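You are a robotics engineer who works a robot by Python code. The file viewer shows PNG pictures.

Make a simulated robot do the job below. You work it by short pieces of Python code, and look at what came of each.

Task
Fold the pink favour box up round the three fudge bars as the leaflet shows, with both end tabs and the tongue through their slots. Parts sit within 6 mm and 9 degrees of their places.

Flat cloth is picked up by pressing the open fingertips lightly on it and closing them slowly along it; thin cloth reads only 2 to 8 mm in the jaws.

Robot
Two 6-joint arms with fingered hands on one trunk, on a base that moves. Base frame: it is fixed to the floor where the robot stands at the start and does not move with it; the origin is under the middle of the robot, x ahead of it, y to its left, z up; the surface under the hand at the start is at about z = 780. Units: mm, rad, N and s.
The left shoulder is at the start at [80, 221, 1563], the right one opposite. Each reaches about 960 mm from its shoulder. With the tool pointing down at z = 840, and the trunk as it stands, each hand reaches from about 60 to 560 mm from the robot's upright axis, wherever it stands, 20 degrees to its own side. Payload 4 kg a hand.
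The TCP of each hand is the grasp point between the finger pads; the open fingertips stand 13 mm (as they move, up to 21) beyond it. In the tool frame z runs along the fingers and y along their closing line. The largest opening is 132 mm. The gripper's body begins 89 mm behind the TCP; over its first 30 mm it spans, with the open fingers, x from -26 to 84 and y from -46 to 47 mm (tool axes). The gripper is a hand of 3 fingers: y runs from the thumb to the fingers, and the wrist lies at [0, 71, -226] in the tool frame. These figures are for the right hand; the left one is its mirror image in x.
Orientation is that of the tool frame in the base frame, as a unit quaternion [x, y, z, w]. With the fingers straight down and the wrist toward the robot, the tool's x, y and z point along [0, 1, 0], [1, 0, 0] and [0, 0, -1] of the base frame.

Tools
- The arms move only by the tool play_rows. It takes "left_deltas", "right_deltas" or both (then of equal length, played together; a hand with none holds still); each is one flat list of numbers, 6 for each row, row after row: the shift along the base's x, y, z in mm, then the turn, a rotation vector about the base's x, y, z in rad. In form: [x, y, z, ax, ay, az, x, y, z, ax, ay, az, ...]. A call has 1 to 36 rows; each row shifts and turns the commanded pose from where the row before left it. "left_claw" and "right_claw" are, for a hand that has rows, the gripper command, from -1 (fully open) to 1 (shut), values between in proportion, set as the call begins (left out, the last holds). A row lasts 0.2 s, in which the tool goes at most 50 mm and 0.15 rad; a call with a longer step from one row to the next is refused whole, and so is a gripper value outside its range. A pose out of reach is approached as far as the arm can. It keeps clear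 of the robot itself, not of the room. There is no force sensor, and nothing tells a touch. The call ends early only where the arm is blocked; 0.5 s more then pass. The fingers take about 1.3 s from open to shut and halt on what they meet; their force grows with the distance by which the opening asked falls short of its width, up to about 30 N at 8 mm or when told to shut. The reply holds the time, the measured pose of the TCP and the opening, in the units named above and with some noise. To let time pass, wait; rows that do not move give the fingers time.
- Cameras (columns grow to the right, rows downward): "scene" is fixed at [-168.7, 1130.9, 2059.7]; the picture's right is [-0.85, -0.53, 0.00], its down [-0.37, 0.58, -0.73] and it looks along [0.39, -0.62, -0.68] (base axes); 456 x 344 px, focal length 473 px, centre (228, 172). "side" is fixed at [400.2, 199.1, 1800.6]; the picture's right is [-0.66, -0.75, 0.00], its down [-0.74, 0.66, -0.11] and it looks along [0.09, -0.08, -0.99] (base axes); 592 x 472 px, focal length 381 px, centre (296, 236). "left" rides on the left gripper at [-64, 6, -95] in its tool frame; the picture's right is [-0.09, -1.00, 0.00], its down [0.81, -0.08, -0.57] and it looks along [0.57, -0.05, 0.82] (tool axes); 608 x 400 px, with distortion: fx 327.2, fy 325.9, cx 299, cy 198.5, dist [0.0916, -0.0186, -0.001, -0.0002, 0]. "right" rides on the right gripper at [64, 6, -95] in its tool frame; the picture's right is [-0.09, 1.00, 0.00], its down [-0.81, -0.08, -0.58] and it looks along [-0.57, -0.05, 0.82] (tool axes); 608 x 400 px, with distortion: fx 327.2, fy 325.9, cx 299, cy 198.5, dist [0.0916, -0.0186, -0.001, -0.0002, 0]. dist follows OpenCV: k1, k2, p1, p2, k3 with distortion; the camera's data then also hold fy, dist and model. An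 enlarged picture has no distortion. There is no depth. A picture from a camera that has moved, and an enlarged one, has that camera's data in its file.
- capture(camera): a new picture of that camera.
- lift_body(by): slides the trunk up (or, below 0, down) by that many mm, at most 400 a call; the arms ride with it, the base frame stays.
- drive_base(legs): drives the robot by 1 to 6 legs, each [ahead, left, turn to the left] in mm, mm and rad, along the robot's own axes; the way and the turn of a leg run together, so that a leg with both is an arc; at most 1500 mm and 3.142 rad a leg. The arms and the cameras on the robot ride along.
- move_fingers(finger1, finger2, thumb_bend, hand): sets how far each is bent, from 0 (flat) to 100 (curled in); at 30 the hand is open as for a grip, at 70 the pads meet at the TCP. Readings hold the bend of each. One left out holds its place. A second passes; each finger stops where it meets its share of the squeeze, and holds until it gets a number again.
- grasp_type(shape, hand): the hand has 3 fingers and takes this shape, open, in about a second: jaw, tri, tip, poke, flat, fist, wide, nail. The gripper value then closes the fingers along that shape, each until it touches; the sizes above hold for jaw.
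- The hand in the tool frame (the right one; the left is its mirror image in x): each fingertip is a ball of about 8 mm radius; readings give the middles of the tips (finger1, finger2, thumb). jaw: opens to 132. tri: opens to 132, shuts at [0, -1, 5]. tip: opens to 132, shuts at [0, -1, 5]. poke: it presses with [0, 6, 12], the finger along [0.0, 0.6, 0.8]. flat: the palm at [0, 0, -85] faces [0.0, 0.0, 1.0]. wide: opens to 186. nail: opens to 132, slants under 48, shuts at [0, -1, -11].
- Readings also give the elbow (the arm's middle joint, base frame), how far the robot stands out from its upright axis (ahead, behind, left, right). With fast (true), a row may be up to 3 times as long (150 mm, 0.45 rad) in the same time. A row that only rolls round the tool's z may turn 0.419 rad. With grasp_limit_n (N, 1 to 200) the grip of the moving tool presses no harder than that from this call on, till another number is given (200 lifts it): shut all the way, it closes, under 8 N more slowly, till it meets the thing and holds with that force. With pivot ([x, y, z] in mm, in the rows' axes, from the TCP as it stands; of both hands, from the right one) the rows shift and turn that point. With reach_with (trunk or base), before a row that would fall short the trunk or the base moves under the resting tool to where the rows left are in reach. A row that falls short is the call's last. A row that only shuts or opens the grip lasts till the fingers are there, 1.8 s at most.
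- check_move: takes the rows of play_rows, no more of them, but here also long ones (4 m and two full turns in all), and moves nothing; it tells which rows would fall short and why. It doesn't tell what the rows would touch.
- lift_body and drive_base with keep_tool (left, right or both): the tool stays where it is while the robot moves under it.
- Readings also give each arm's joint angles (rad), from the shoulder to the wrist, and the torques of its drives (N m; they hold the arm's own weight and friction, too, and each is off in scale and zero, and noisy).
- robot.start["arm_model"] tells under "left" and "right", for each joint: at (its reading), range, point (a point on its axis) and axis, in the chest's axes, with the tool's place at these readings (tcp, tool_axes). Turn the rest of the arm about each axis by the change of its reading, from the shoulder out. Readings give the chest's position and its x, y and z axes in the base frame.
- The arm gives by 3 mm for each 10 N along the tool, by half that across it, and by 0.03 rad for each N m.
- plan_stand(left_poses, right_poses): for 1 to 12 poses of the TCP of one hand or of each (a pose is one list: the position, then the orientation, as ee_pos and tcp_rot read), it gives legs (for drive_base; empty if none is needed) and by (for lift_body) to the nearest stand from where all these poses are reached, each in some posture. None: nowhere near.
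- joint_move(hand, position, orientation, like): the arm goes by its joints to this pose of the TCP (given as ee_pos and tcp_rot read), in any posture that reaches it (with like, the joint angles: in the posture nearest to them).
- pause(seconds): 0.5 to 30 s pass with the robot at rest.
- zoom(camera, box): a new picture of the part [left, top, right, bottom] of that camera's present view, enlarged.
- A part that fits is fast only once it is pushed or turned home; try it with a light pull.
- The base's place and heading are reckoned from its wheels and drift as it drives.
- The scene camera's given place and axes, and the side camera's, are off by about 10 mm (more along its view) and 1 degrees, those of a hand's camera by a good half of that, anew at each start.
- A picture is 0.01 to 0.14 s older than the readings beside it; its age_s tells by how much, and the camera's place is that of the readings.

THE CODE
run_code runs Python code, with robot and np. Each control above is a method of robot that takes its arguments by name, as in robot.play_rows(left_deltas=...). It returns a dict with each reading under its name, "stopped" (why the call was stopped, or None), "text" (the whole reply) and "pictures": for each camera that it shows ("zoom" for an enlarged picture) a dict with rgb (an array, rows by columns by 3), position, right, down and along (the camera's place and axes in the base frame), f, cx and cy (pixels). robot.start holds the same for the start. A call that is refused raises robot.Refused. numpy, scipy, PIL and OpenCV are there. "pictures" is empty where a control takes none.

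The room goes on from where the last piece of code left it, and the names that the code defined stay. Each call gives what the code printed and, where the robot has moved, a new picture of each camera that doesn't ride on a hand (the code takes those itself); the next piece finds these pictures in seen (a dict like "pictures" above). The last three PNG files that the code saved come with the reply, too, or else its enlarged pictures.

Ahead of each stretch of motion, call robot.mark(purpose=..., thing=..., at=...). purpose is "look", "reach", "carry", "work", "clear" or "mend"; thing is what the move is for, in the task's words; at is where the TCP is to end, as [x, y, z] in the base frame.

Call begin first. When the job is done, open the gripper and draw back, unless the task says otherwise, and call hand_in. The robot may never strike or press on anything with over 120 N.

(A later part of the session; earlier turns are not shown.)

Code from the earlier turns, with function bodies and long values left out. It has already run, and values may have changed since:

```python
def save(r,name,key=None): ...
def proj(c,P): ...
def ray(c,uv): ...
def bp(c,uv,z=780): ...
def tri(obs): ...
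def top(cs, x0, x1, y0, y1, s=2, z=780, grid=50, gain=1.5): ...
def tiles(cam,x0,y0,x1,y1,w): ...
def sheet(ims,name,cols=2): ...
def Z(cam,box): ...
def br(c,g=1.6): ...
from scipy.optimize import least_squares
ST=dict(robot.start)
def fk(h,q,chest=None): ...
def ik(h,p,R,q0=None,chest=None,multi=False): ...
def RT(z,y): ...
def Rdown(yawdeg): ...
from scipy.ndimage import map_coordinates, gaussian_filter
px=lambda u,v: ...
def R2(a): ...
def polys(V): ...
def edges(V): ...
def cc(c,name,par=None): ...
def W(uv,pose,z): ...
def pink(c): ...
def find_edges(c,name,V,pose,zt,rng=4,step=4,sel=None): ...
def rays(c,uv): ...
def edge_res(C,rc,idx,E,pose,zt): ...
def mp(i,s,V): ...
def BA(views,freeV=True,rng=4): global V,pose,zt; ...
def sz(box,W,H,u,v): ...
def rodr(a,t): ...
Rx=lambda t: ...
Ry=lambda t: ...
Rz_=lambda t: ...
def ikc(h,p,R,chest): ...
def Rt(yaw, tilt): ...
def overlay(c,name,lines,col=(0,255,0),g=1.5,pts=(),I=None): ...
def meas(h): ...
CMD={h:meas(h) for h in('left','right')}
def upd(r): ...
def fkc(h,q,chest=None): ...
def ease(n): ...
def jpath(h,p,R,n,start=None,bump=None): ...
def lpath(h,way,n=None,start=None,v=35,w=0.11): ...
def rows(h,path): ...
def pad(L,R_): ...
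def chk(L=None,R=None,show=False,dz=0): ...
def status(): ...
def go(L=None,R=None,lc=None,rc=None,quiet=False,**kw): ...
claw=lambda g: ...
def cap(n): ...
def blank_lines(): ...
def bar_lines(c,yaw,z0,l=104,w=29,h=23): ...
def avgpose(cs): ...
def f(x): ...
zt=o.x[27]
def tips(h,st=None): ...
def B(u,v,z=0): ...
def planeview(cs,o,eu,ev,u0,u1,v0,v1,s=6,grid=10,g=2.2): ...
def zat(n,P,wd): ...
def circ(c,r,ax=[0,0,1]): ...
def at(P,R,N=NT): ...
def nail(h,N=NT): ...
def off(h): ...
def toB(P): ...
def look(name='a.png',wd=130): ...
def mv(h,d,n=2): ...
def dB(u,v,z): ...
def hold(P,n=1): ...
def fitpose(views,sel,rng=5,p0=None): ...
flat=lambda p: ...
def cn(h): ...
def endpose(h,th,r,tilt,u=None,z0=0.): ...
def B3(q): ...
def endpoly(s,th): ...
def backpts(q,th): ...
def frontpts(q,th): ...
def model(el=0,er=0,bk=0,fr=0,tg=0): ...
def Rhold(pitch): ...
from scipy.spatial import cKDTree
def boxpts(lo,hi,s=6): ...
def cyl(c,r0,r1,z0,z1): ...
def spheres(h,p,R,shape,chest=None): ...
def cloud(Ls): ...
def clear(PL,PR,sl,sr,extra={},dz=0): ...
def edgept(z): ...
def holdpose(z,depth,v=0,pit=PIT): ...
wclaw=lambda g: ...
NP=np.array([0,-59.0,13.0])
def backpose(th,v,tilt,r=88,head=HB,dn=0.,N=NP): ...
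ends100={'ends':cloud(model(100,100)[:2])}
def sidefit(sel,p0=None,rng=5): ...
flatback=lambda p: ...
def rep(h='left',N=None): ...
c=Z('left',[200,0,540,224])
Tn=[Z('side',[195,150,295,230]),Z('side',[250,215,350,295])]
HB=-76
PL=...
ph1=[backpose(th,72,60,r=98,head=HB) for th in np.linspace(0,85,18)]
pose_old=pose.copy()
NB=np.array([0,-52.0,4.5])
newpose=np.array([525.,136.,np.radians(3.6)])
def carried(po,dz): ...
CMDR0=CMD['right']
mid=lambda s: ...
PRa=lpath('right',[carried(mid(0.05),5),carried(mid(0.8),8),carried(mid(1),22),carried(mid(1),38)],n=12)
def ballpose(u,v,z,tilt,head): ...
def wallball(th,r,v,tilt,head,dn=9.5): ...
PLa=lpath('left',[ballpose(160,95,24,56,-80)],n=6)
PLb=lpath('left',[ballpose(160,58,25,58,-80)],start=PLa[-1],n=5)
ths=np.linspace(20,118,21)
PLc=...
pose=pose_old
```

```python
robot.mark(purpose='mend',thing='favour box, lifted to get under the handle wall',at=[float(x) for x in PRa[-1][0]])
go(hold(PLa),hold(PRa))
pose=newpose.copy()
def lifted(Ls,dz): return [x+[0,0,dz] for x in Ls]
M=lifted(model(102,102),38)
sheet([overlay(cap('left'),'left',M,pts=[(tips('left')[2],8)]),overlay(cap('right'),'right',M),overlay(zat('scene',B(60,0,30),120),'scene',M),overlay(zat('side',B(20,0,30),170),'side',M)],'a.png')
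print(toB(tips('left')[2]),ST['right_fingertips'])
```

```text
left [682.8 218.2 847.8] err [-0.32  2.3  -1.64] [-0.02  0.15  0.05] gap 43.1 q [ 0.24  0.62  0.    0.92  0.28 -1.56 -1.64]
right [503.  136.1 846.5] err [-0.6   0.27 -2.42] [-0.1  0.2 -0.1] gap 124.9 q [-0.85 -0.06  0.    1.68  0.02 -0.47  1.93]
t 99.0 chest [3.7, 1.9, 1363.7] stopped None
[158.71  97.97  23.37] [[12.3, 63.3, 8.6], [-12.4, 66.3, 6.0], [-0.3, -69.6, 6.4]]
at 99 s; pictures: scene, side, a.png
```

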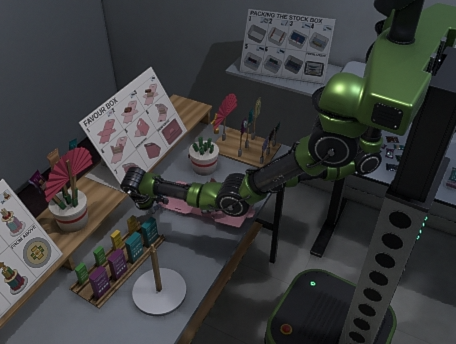

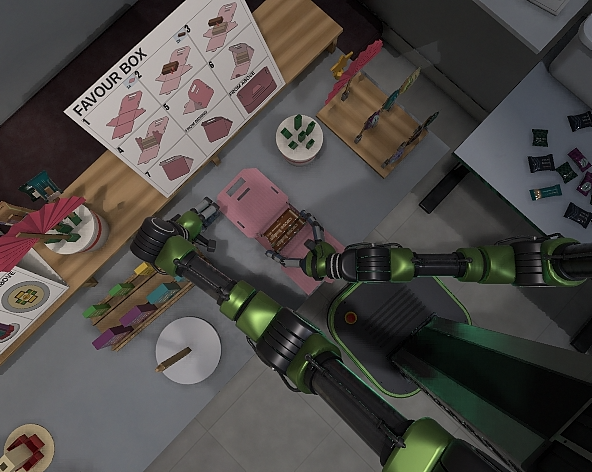

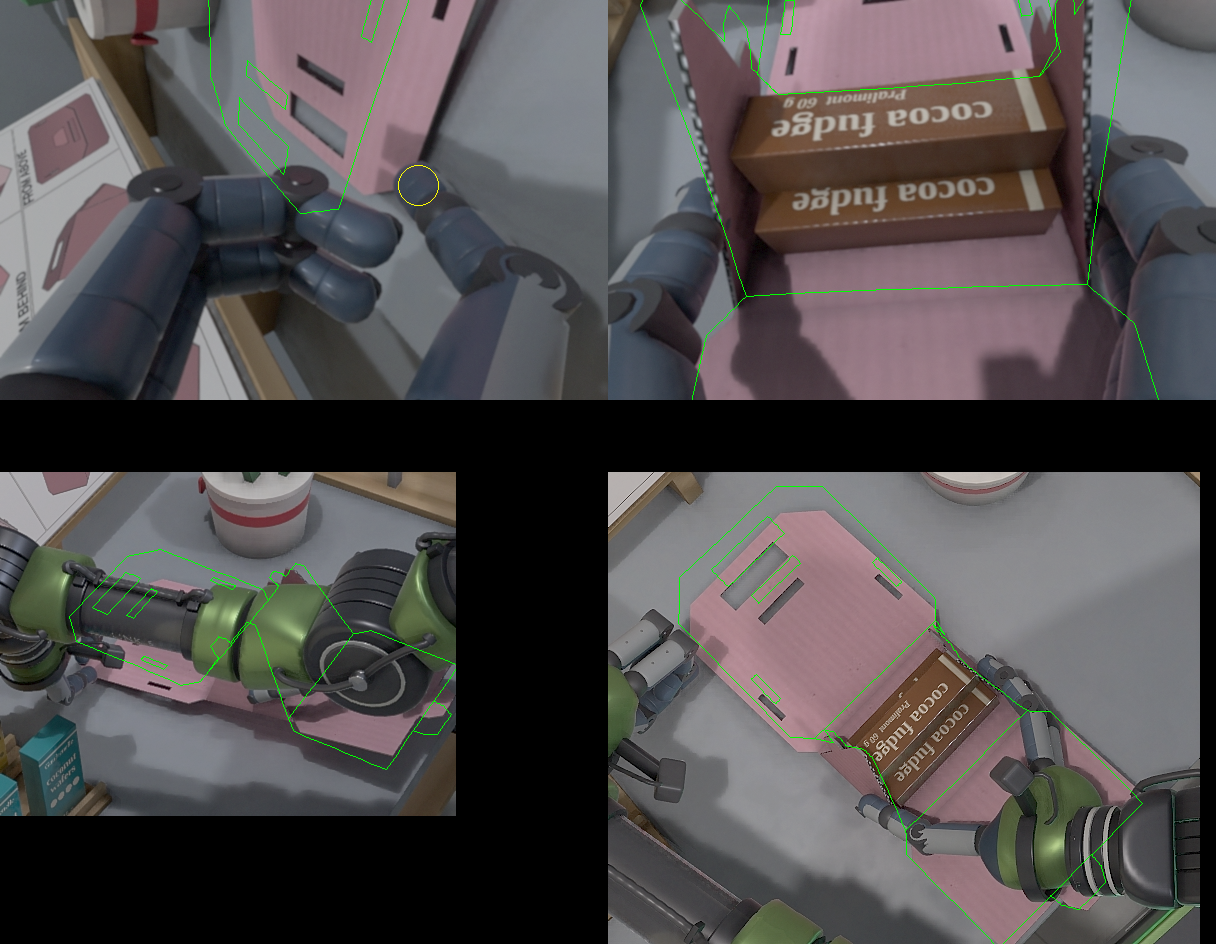

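```python
def local(**k):
    return [np.array([toB(p) for p in x]) for x in model(**k)]
def place(Ls,x):
    Rm=Rz_(x[3])@Ry(x[4])@Rx(x[5]);return [l@Rm.T+[x[0],x[1],zt+x[2]] for l in Ls]
def fit3(views,fn,x0,sig,rngs=(14,6,3),verbose=True):
    # fn(x)->list of polylines ; pink/grey silhouette edges
    x=np.array(x0,float);sig=np.array(sig,float)
    for rg in rngs:
        Ls=fn(x);obs=[]
        for n,c in views:
            C=cc(c,n);pk,lum=pink(c);h,w=pk.shape
            for li,l in enumerate(Ls):
                for i in range(len(l)-1):
                    Ln=np.linalg.norm(l[i+1]-l[i])
                    if Ln<9: continue
                    for s in np.linspace(3/Ln,1-3/Ln,max(2,int(Ln/5))):
                        P=l[i]*(1-s)+l[i+1]*s;d=P-C['position']
                        if d@C['along']<.6*np.linalg.norm(d): continue
                        a=proj(C,P);t=proj(C,P+(l[i+1]-l[i])/Ln)-a;t/=np.linalg.norm(t);nn=np.array([-t[1],t[0]]);k=C['f']/(d@C['along'])
                        ts=np.linspace(-rg,rg,81)*k;uv=a+ts[:,None]*nn
                        if uv.min()<3 or uv[:,0].max()>w-3 or uv[:,1].max()>h-3: continue
                        v=map_coordinates(pk,[uv[:,1]-.5,uv[:,0]-.5],order=1);lm=map_coordinates(lum,[uv[:,1]-.5,uv[:,0]-.5],order=1);r=v/lm
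                        ra,rb=r[:6].mean(),r[-6:].mean()
                        if not(0.07<max(ra,rb)<0.2 and -0.05<min(ra,rb)<0.03): continue
                        m=(v[:6].mean()+v[-6:].mean())/2;j=np.where((v[:-1]-m)*(v[1:]-m)<0)[0]
                        if len(j)!=1: continue
                        obs.append((C,li,i,s,uv[j[0]]*.5+uv[j[0]+1]*.5,nn,k))
        def f(y):
            Ls=fn(y);return np.r_[[(proj(C,Ls[li][i]*(1-s)+Ls[li][i+1]*s)-q)@nn/k for C,li,i,s,q,nn,k in obs],(y-x0)/sig*.5]
        o=least_squares(f,x,loss='cauchy',f_scale=max(.5,rg/6),x_scale=sig,max_nfev=15);x=o.x
    if verbose: print('n',len(obs),'med',np.median(np.abs(o.fun)).round(2))
    return x
L00=local(el=102,er=102)
vs=[('left',cap('left')),('side',zat('side',B(100,0,20),100)),('side',zat('side',B(-100,0,50),100)),('scene',zat('scene',B(0,60,30),120))]
x=fit3(vs,lambda x:place(L00[2:],x),[521,136,31,newpose[2],np.radians(8.5),0],[8,5,8,.03,.06,.05])
print(x[:3],np.degrees(x[3:]));X3=x
for u in(65,80,95,110,150,185): print(u,toB(place([np.array([[u,76,-.75]])],x)[0][0]))
M=place(L00,x)
sheet([overlay(c,n,M) for n,c in vs[:2]+vs[3:]]+[overlay(cap('right'),'right',M+place([np.array([toB(p) for p in l]) for l in bar_lines(B(0,0),90+np.degrees(pose[2]),zt+2+24,105,29,24)+bar_lines(B(-14.5,0),90+np.degrees(pose[2]),zt+2,105,29,24)],x))],'a.png')
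```

```text
n 330 med 0.17
[520.21 138.25  34.21] [ 5.3   9.1  -0.62]
65 [57.02 80.4  22.37]
80 [71.82 80.84 20.  ]
95 [86.62 81.27 17.63]
110 [101.43  81.71  15.25]
150 [140.91  82.88   8.93]
185 [175.45  83.91   3.4 ]
at 99 s; pictures: a.png
```

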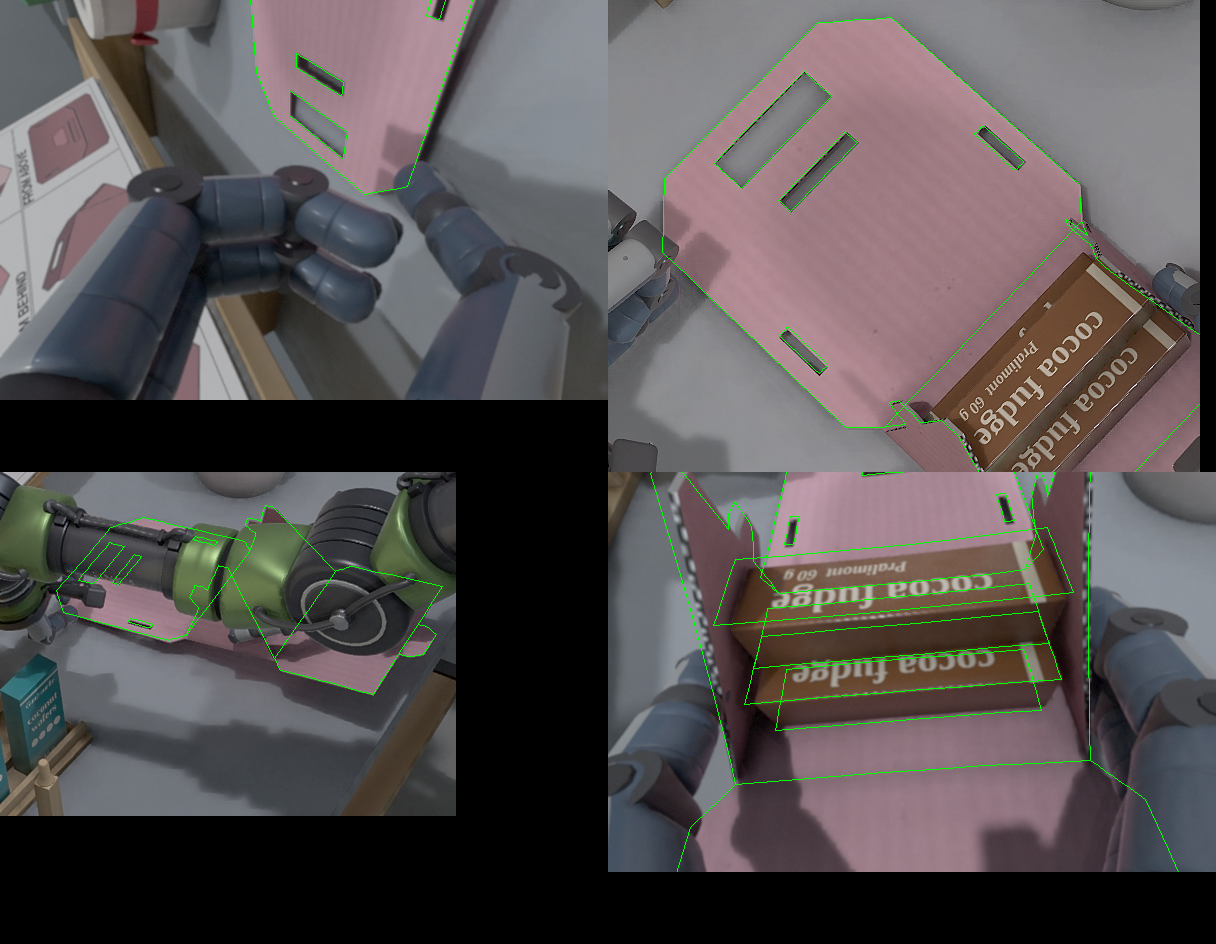

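```python
pose=np.array([519.5,138.4,np.radians(5.6)])
PLd=lpath('left',[ballpose(120,94,20,56,-82),ballpose(86,92,13,56,-83),ballpose(85,80,12,57,-83),ballpose(85,69,12,58,-83)],n=10)
PRd=mv('right',[0,0,9],4)
x=X3.copy();x[2]+=8;x[4]=np.radians(11.3);x[0]-=.7;x[3]+=.005
clear(PLd,PRd,'point','open',{'box':cloud(place(L00,x))})
PLe=lpath('left',[ballpose(88,66,24,60,-83),ballpose(110,62,34,63,-83),ballpose(157,58,38,64,-82)],start=PLd[-1],n=10)
clear(PLe,[PRd[-1]],'point','open')
```

```text
{'l-wafer': (-2, 5, 'palm'), 'l-yellow': (35, 0, 'palm'), 'l-box': (0, 9, 'thumb'), 'l-table': (3, 8, 'thumb'), 'r-box': (-4, 0, 'fing')}
  left min [  0.24   0.38   0.     0.92   0.28  -1.69  -1.69 622.85] max [  0.27   0.63   0.     1.27   0.31  -1.56  -1.65 676.91]
  right min [ -0.84  -0.05   0.     1.69   0.04  -0.5    1.91 529.02] max [ -0.84  -0.05   0.     1.71   0.04  -0.48   1.91 534.37]
{'l-wafer': (15, 4, 'palm'), 'l-table': (8, 0, 'thumb')}
  left min [  0.24   0.38   0.     0.92   0.33  -1.7   -1.68 621.71] max [  0.25   0.62   0.     1.27   0.42  -1.58  -1.66 676.61]
  right min [ -0.84  -0.05   0.     1.71   0.04  -0.5    1.91 529.02] max [ -0.84  -0.05   0.     1.71   0.04  -0.5    1.91 529.02]
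at 99 s; pictures: none, as the robot has not moved
```

```python
PLd=lpath('left',[ballpose(130,91,22,51,-82),ballpose(88,89,14,48,-83),ballpose(84,79,12.5,52,-83),ballpose(84,69,12.2,57,-83)],n=11)
clear(PLd,PRd,'point','open',{'box':cloud(place(L00,x))})
robot.mark(purpose='reach',thing='handle wall of the favour box',at=[float(v) for v in PLd[-1][0]])
go(hold(PLd),PRd)
vs=[('left',cap('left')),('side',zat('side',B(100,0,20),100)),('side',zat('side',B(-100,0,50),100)),('scene',zat('scene',B(0,60,30),120))]
X3=fit3(vs,lambda x:place(L00[2:],x),x,[8,5,8,.03,.06,.05],rngs=(8,4,3));print(X3[:3],np.degrees(X3[3:]));rep('left',NB)
M=place(L00,X3)
sheet([overlay(vs[0][1],'left',M,pts=[(tips('left')[2],8)]),br(zat('left',tips('left')[2],150),2.2),br(zat('scene',tips('left')[2],50),2.2),overlay(cap('right'),'right',M)],'a.png')
```

```text
{'l-wafer': (15, 2, 'palm'), 'l-yellow': (37, 0, 'palm'), 'l-box': (0, 10, 'thumb'), 'l-table': (4, 10, 'thumb'), 'r-box': (-4, 0, 'fing')}
  left min [  0.2    0.37   0.     0.93   0.15  -1.71  -1.65 612.8 ] max [  0.23   0.62   0.     1.32   0.3   -1.57  -1.63 675.42]
  right min [ -0.84  -0.05   0.     1.69   0.04  -0.5    1.91 529.02] max [ -0.84  -0.05   0.     1.71   0.04  -0.48   1.91 534.37]
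left [598.9 192.4 835.3] err [-0.46  1.5  -2.77] [ 0.08 -0.06  0.08] gap 43.5 q [ 0.23  0.36  0.    1.31  0.29 -1.69 -1.65]
right [504.2 136.4 853.7] err [ 0.6   0.57 -4.22] [-0.1  0.2 -0.1] gap 124.8 q [-0.85 -0.06  0.    1.71  0.02 -0.49  1.93]
t 101.6 chest [3.4, 1.9, 1363.7] stopped None
n 244 med 0.19
[519.29 138.2   40.25] [ 5.47 10.76 -0.72]
left tip [83.71 70.59  9.46] err [-0.46  1.5  -2.77] f [-0.2, -52.7, 3.8] tq [2.23, 16.16, 1.3, 5.41, 0.56, -0.04, 0.31]
at 102 s; pictures: scene, side, a.png
```

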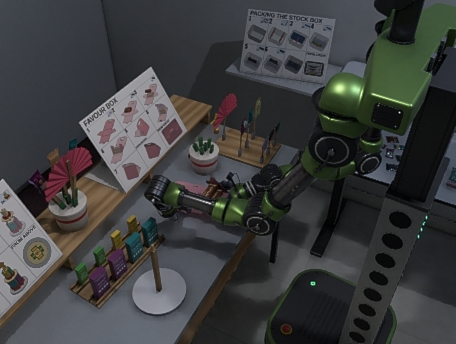

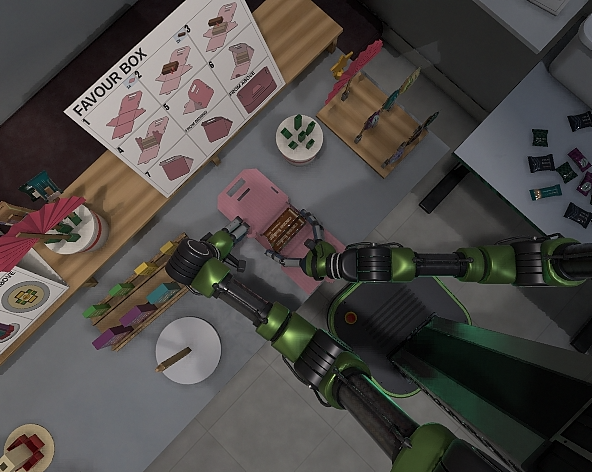

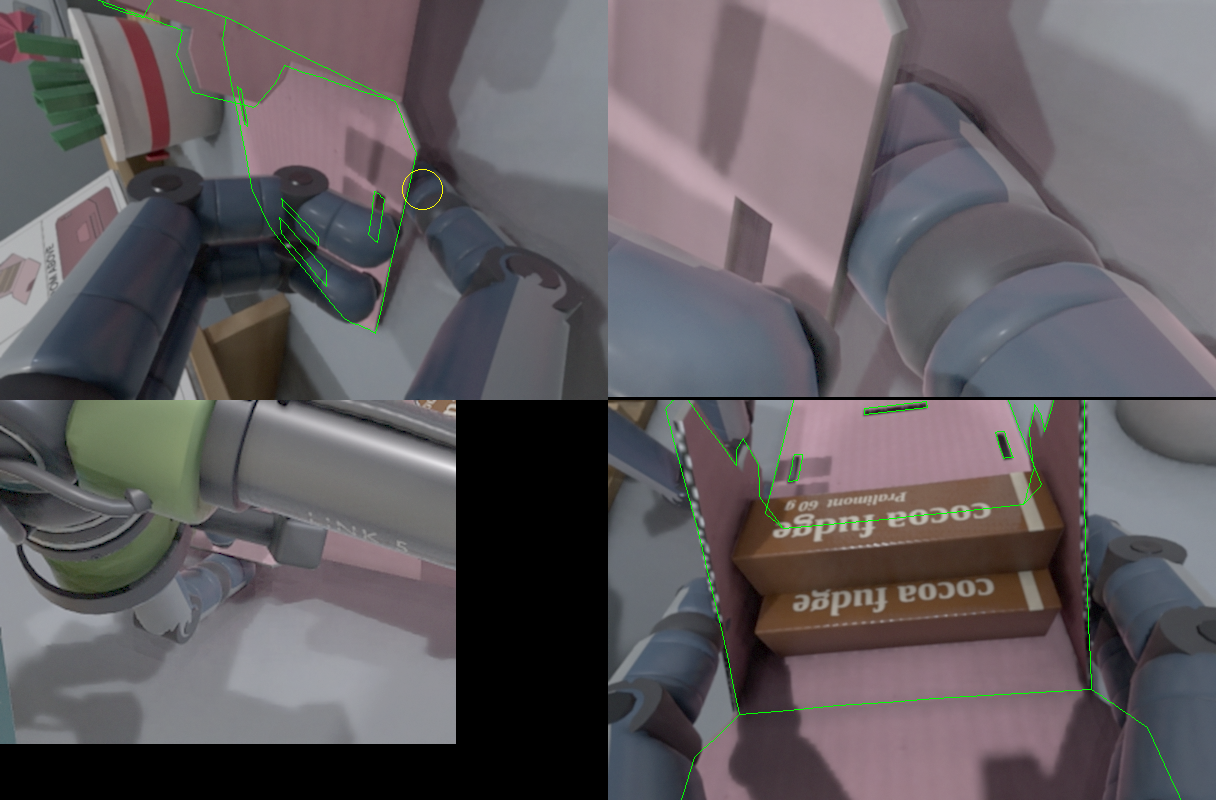

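```python
PL=lpath('left',[ballpose(86,64,17,60,-83),ballpose(98,57,25,65,-83)],n=6)
PR=[CMD['right']]*2+mv('right',[0,0,-14],4)
clear(PL,PR,'point','open')
robot.mark(purpose='work',thing='handle wall of the favour box',at=[float(v) for v in PL[-1][0]])
go(hold(PL),PR)
vs=[('left',cap('left')),('side',zat('side',B(100,0,20),100)),('side',zat('side',B(-100,0,50),100)),('scene',zat('scene',B(0,60,30),120))]
x=np.array([523,137,32,np.radians(4.2),0,0,2])
X3=fit3(vs,lambda x:place(local(el=102,er=102,bk=x[6])[2:],x),x,[8,5,8,.03,.06,.05,3],rngs=(12,6,3));print(X3[:3],np.degrees(X3[3:6]),X3[6]);rep('left',NB)
M=place(local(el=102,er=102,bk=X3[6]),X3)
sheet([overlay(vs[0][1],'left',M,pts=[(tips('left')[2],8)]),overlay(vs[1][1],'side',M),br(zat('scene',tips('left')[2],50),2.2),overlay(cap('right'),'right',M)],'a.png')
```

```text
{'l-wafer': (11, 5, 'palm'), 'l-table': (5, 0, 'thumb')}
  left min [  0.24   0.38   0.     1.18   0.31  -1.68  -1.68 621.41] max [  0.26   0.43   0.     1.28   0.43  -1.66  -1.65 637.88]
  right min [ -0.84  -0.05   0.     1.66   0.04  -0.5    1.9  529.16] max [ -0.84  -0.05   0.     1.71   0.04  -0.46   1.91 539.47]
left [613.1 188.3 853.4] err [-0.55  1.37 -0.44] [ 0.14 -0.08  0.13] gap 42.3 q [ 0.27  0.41  0.    1.21  0.43 -1.67 -1.68]
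right [502.4 135.9 842.3] err [-1.2   0.07 -1.62] [ 0.01 -0.05 -0.04] gap 124.0 q [-0.85 -0.06  0.    1.67  0.01 -0.45  1.94]
t 103.5 chest [3.3, 1.9, 1363.7] stopped None
n 252 med 0.1
[528.01 140.34  30.6 ] [ 4.92 -3.1   1.4 ] 3.9687227629920256
left tip [97.62 58.53 24.6 ] err [-0.55  1.37 -0.44] f [-0.4, -49.7, 4.0] tq [2.01, 17.71, 1.7, 5.51, 0.71, 0.05, 0.43]
at 104 s; pictures: scene, side, a.png
```

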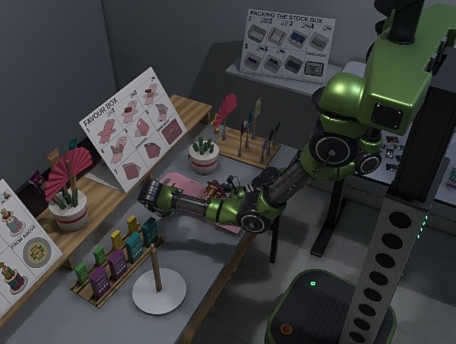

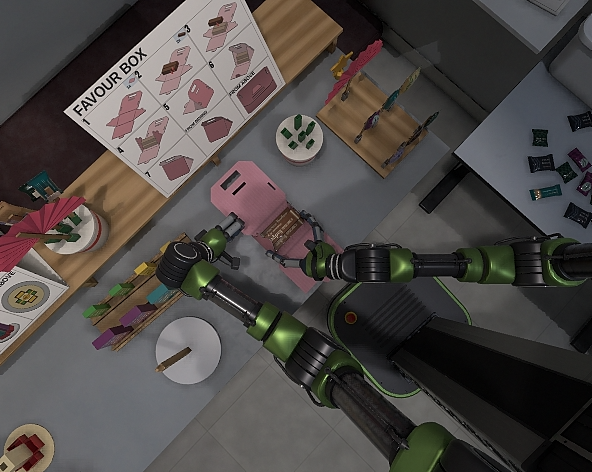

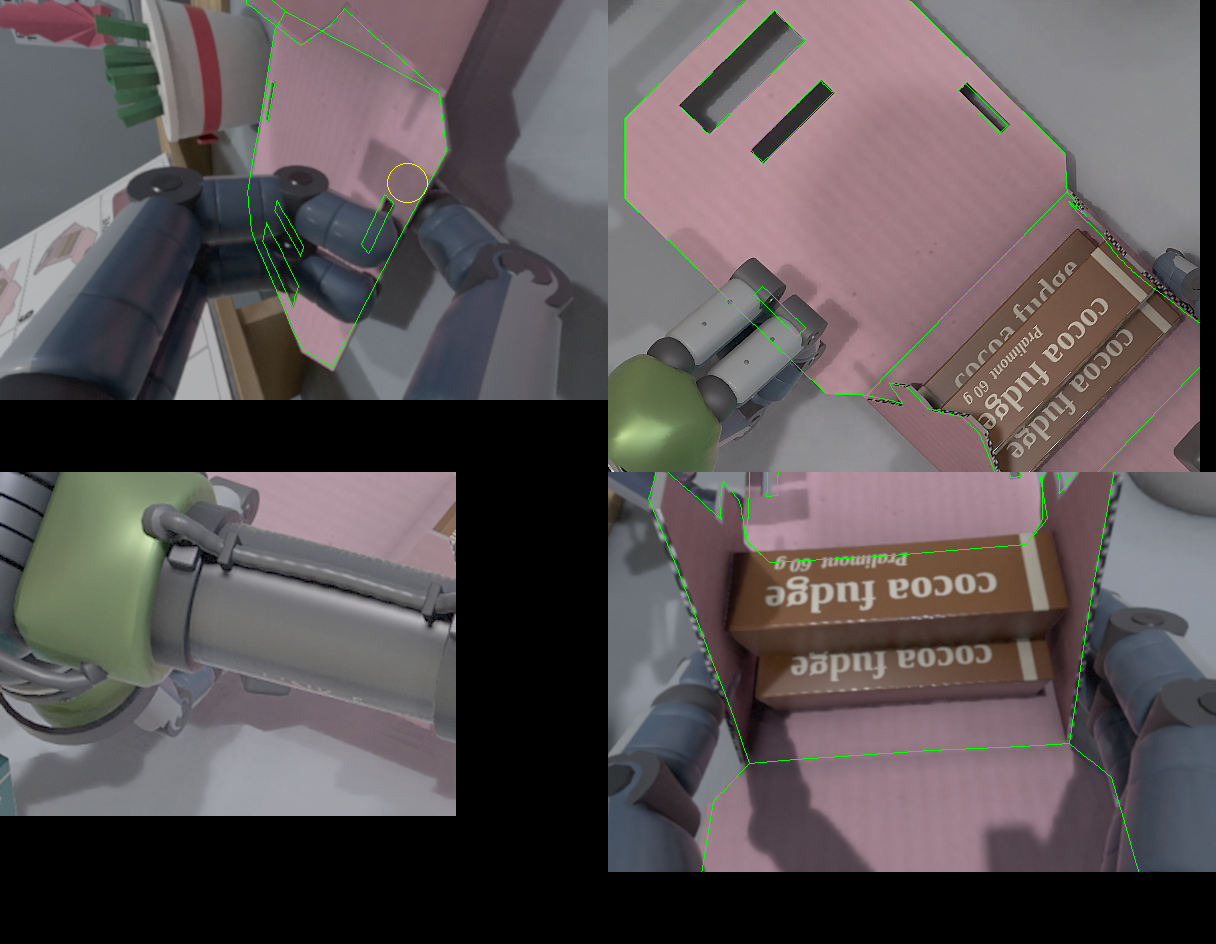

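```python
pose=np.array([524.,140.,np.radians(4.9)])
PL=lpath('left',[ballpose(125,55,25,61,-83),ballpose(156,56,22,62,-82),ballpose(156,56,26,62,-82)],n=11)
PR=lpath('right',[(CMD['right'][0]+[-1,0,-6],CMD['right'][1]),(CMD['right'][0]+[-2.5,0,-20],CMD['right'][1]),(CMD['right'][0]+[-2.5,0,-29.5],CMD['right'][1])],n=11)
clear(PL,PR,'point','open')
robot.mark(purpose='work',thing='handle wall of the favour box',at=[float(v) for v in PL[-1][0]])
go(hold(PL),PR)
def fitall(x,el=102,er=102,rngs=(10,5,3),sig=[8,5,3,.03,.03,.02,5],extra=[]):
    vs=[('left',cap('left')),('side',zat('side',B(70,0,40),100)),('side',zat('side',B(-100,0,0),100)),('scene',zat('scene',B(0,30,30),130))]+extra
    X=fit3(vs,lambda x:place(local(el=el,er=er,bk=x[6])[2:],x),x,sig,rngs=rngs);print(X[:3],np.degrees(X[3:6]),X[6]);return X,vs
X3,vs=fitall(np.array([524,140,0,np.radians(4.9),0,0,20]));rep('left',NB);print(ST['right_joint torques'],ST['right_fingertips'])
M=place(local(el=102,er=102,bk=X3[6]),X3)
sheet([overlay(vs[0][1],'left',M,pts=[(tips('left')[2],8)]),overlay(zat('side',B(0,0,20),170),'side',M),overlay(vs[3][1],'scene',M),overlay(cap('right'),'right',M)],'a.png')
```

```text
{'l-wafer': (12, 0, 'palm'), 'l-table': (14, 9, 'thumb'), 'r-table': (13, 10, 'fing')}
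  left min [  0.22   0.44   0.     0.85   0.37  -1.66  -1.68 639.7 ] max [  0.26   0.64   0.     1.17   0.43  -1.52  -1.66 684.97]
  right min [ -0.85  -0.05   0.     1.57   0.04  -0.46   1.9  540.42] max [ -0.84  -0.05   0.     1.66   0.04  -0.37   1.91 560.69]
left [676.3 191.1 851.3] err [-1.19  2.22 -2.54] [ 0.07  0.05 -0.13] gap 45.2 q [ 0.23  0.61  0.    0.9   0.38 -1.55 -1.68]
right [501.3 135.6 813.6] err [ 0.2  -0.23 -0.82] [-0.61 -0.13  0.14] gap 123.5 q [-0.86 -0.06  0.    1.58  0.01 -0.38  1.93]
t 106.6 chest [3.6, 2.0, 1363.7] stopped None
n 295 med 0.19
[525.34 140.19   3.52] [5.99 0.02 0.66] 18.12624073011941
left tip [155.01  58.38  23.49] err [-1.19  2.22 -2.54] f [-0.1, -56.8, 4.8] tq [1.71, 20.87, 1.54, 5.81, 0.62, -0.28, 0.33]
[-1.71, 6.98, -0.23, 4.98, 0.23, 0.31, 0.23] [[12.2, 62.0, 8.1], [-11.8, 65.9, 7.0], [-0.5, -67.2, 5.0]]
at 107 s; pictures: scene, side, a.png
```

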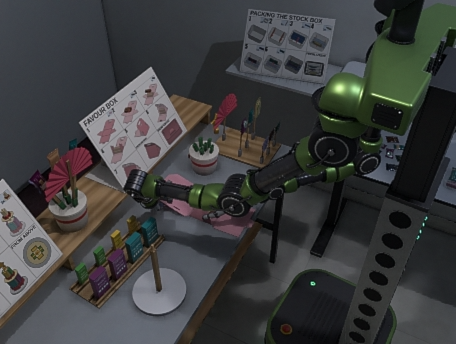

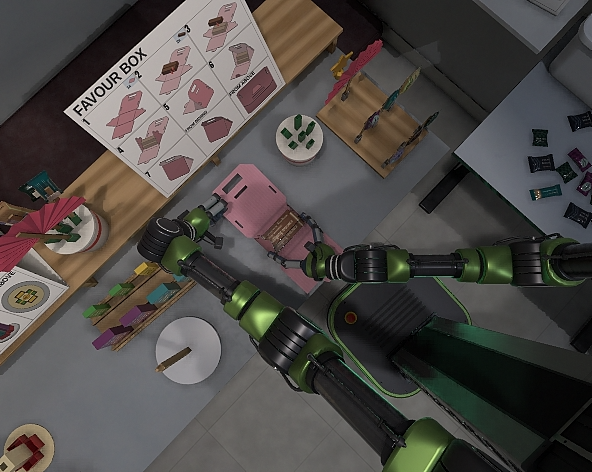

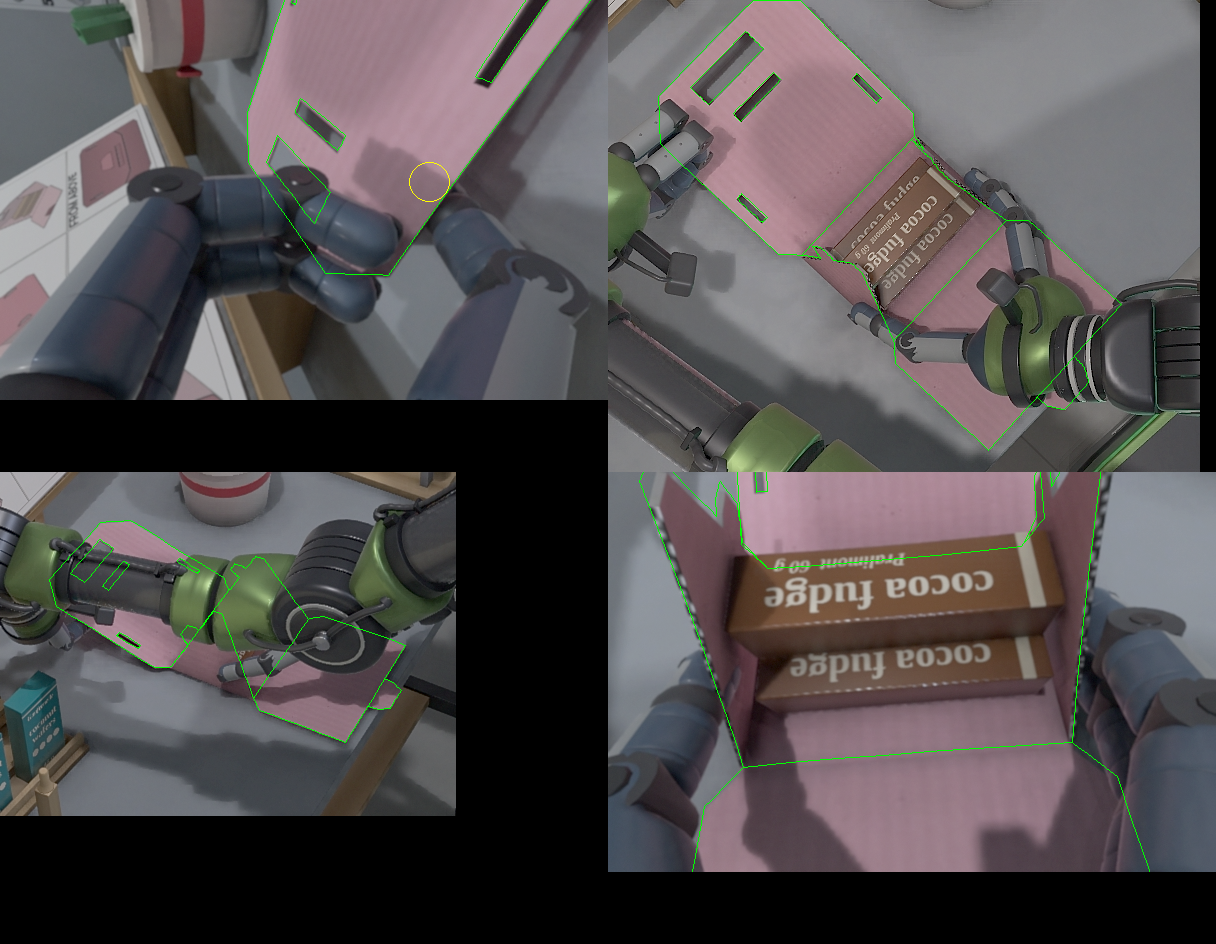

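```python
pose=np.array([525.2,140.1,np.radians(5.8)])
ths=22+73*ease(16)
PL=[wallball(th,np.interp(th,[20,70,110],[110,108,100]),np.interp(th,[20,110],[55,52]),np.interp(th,[20,60,110],[62,68,63]),np.interp(th,[20,110],[-82,-86]),dn=10) for th in ths]
clear(PL,None,'point','open');chk(L=PL)
robot.mark(purpose='work',thing='handle wall of the favour box',at=[float(v) for v in PL[-1][0]])
go(hold(PL),None,grasp_limit_n=200)
X3,vs=fitall(np.array([525.2,140.1,1,np.radians(5.8),0,0,94]),extra=[('right',cap('right'))]);rep('left',NB);print(ST['right_joint torques'],ST['right_fingertips'])
M=place(local(el=102,er=102,bk=X3[6]),X3)
sheet([overlay(vs[0][1],'left',M,pts=[(tips('left')[2],8)]),overlay(zat('side',B(0,0,20),120),'side',M),overlay(vs[3][1],'scene',M),overlay(cap('right'),'right',M)],'a.png')
```

```text
{'l-wafer': (28, 0, 'palm'), 'l-table': (28, 0, 'thumb'), 'r-table': (13, 0, 'fing')}
  left min [  0.23   0.34   0.     0.91   0.39  -1.94  -1.67 565.1 ] max [  0.27   0.62   0.     1.55   0.49  -1.57  -1.6  677.2 ]
  right min [ -0.85  -0.05   0.     1.57   0.04  -0.37   1.91 560.51] max [ -0.85  -0.05   0.     1.57   0.04  -0.37   1.91 560.51]
left 16 max step 11.7 0.016 D 677
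  qmin [ 0.23  0.34  0.    0.91  0.39 -1.94 -1.67] qmax [ 0.27  0.62  0.    1.55  0.49 -1.57 -1.6 ]
every row is in reach
left fingertips at the last pose, as now bent (base frame): [[554.0, 228.0, 931.0], [578.0, 230.0, 931.0], [568.0, 201.0, 879.0]]
left [570.9 180.7 932.1] err [-0.31  1.57 -0.81] [-0.23 -0.2   0.19] gap 37.9 q [ 0.27  0.33  0.    1.57  0.46 -1.94 -1.6 ]
right [499.5 135.4 812.4] err [-1.6  -0.43 -2.02] [-0.56 -0.08  0.03] gap 123.7 q [-0.86 -0.06  0.    1.58  0.01 -0.38  1.93]
t 110.2 chest [2.7, 1.8, 1363.7] stopped None
n 319 med 0.18
[523.89 139.52   0.15] [6.07 1.05 0.35] 94.85633861452999
left tip [ 50.02  53.88 103.34] err [-0.31  1.57 -0.81] f [0.0, -26.8, 7.6] tq [2.79, 14.56, 1.66, 5.75, 0.69, -0.18, 0.29]
[-0.66, 8.09, 0.24, 5.69, 0.14, 0.69, 0.12] [[12.2, 62.0, 8.1], [-11.8, 65.9, 7.0], [-0.5, -67.2, 5.0]]
at 110 s; pictures: scene, side, a.png
```

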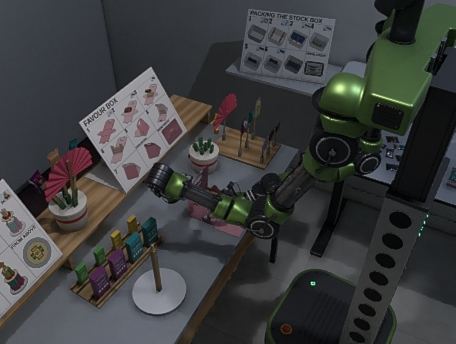

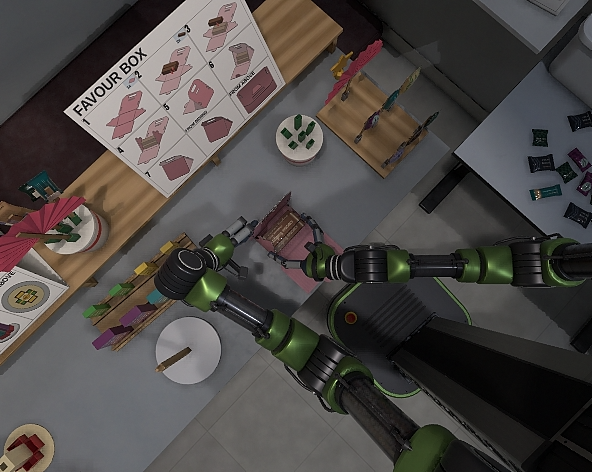

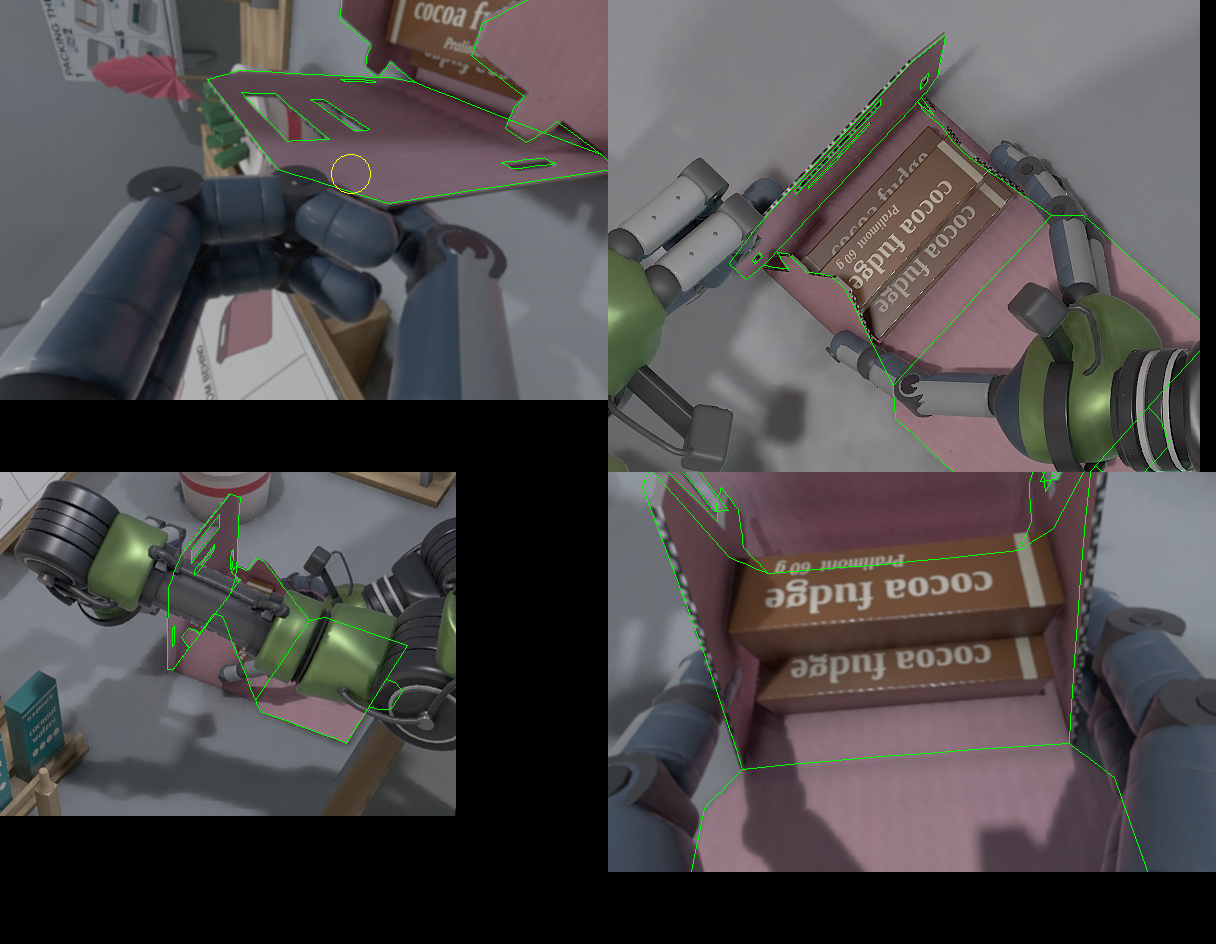

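```python
print(ST['left_fingertips'],ST['left_bend'],toB(tips('left')[2]))
robot.mark(purpose='work',thing='end tabs of the favour box',at=[float(v) for v in CMD['right'][0]])
go(None,hold([CMD['right']],3),rc=-0.634,quiet=True);upd(robot.pause(seconds=0.5))
print(ST['right_finger_gap'],ST['right_fingertips'],ST['right_joint torques'])
X3,vs=fitall(X3,90,90,extra=[('right',cap('right'))],rngs=(5,3))
def views4(X,el=90,er=90,name='a.png'):
    M=place(local(el=el,er=er,bk=X[6]),X);tl=place([np.array([[30,64,50.],[30,-64,50.]])],X)[0]
    a=[zat('side',tl[0]+[-10,0,0],45),zat('side',tl[1]+[-10,0,0],45),zat('left',tl[0],220),cap('right'),zat('scene',tl[0],45),zat('left',tl[1],150)]
    sheet([overlay(c,n,M,g=1.9) for c,n in zip(a,['side','side','left','right','scene','left'])],name);return a
a=views4(X3)
```

```text
[[-12.0, -21.9, -44.0], [12.4, -21.7, -44.4], [0.0, -26.8, 7.6]] [100.0, 100.0, 64.0] [ 49.73  40.33 124.81]
152.8 [[11.9, 83.6, -1.7], [-12.0, 83.9, -1.4], [0.0, -86.3, -2.3]] [-0.51, 8.79, 0.27, 7.19, -0.35, 1.02, -0.35]
n 318 med 0.18
[523.65 139.73  -0.07] [ 6.15  1.06 -0.07] 94.89127158576822
at 113 s; pictures: scene, side, a.png
```

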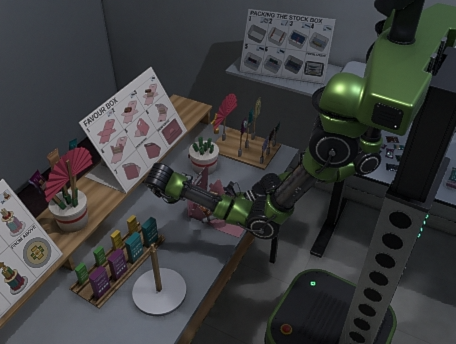

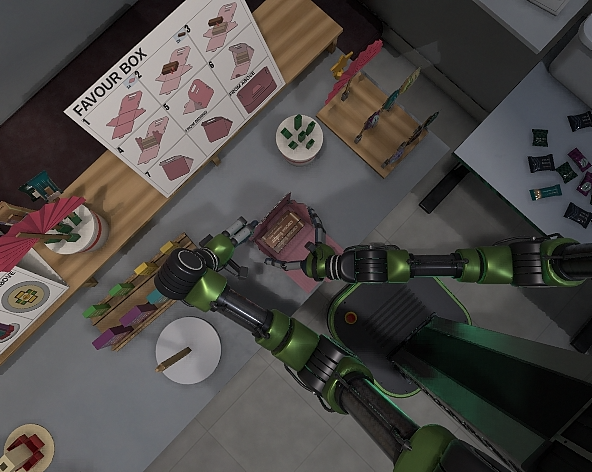

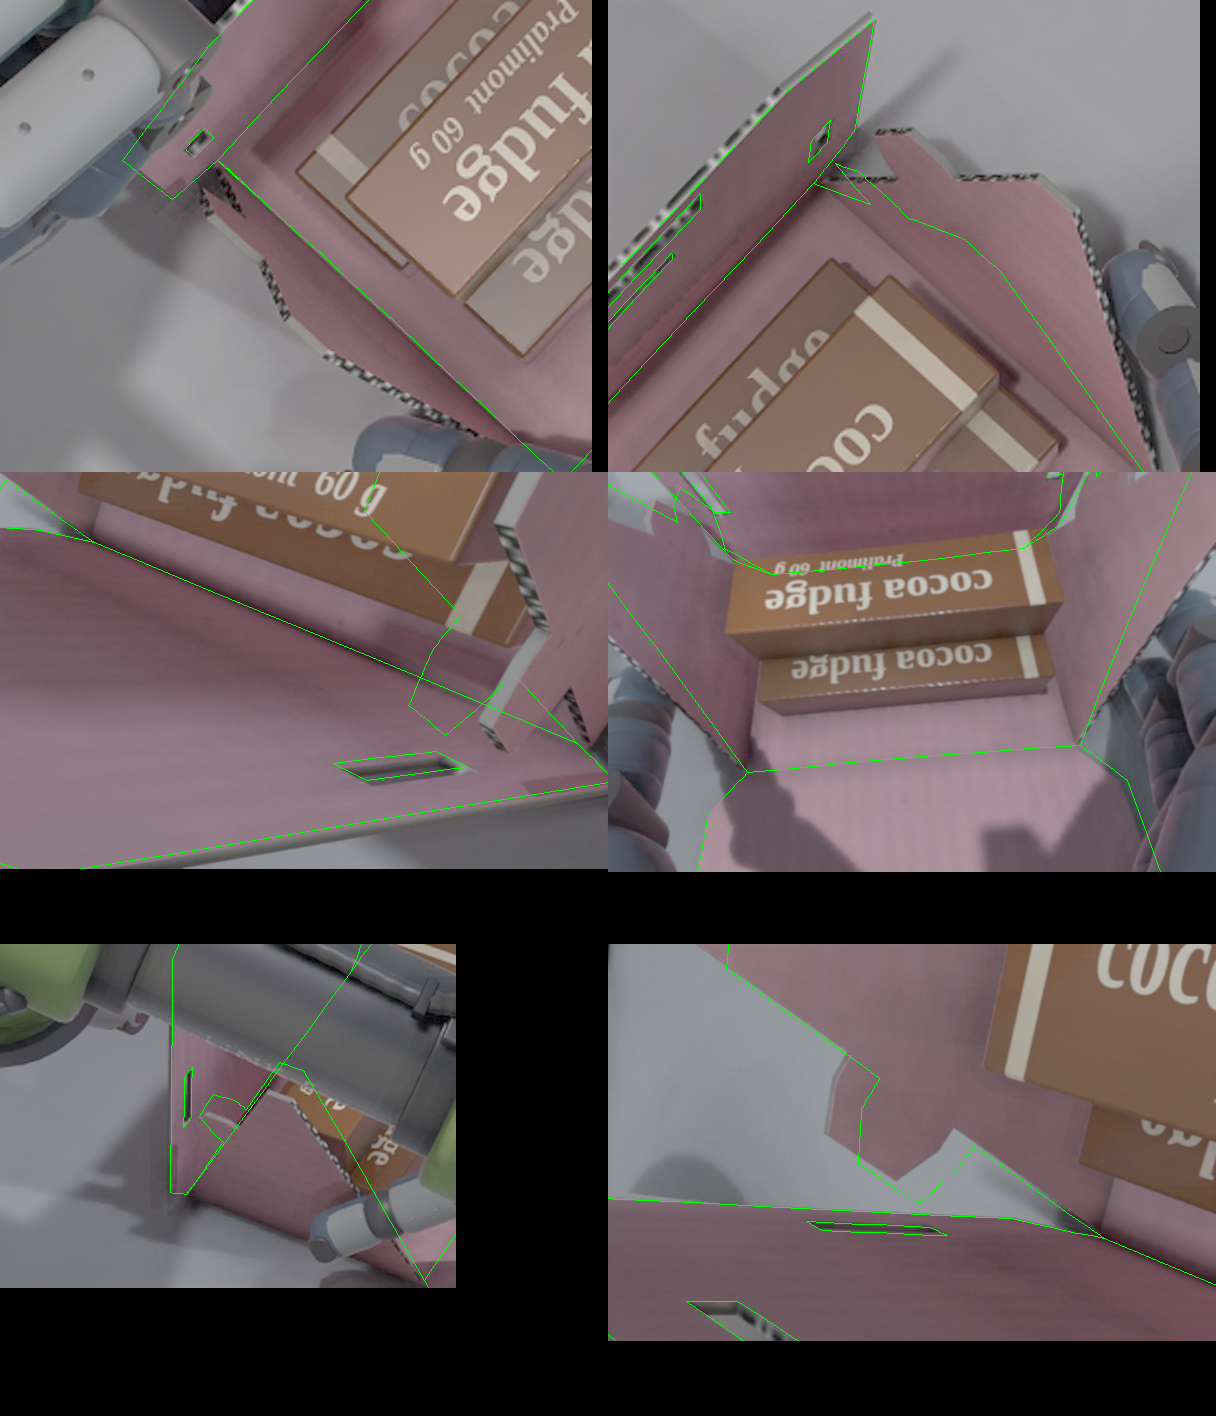

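```python
go(None,hold([CMD['right']],3),rc=wclaw(138),quiet=True);upd(robot.pause(seconds=0.5))
print(ST['right_finger_gap'],ST['right_fingertips'],ST['right_joint torques'],toB(tips('left')[2]))
X3,vs=fitall(X3,90,90,extra=[('right',cap('right'))],rngs=(5,3))
a=views4(X3)
```

```text
127.4 [[12.9, 70.9, 6.0], [-11.6, 69.5, 6.3], [0.4, -72.4, 4.9]] [-0.83, 8.93, -0.06, 6.92, -0.3, 1.06, -0.32] [ 49.72  40.28 124.62]
n 319 med 0.18
[523.73 139.57  -0.13] [ 6.    1.06 -0.18] 94.96631878651027
at 115 s; pictures: scene, side, a.png
```

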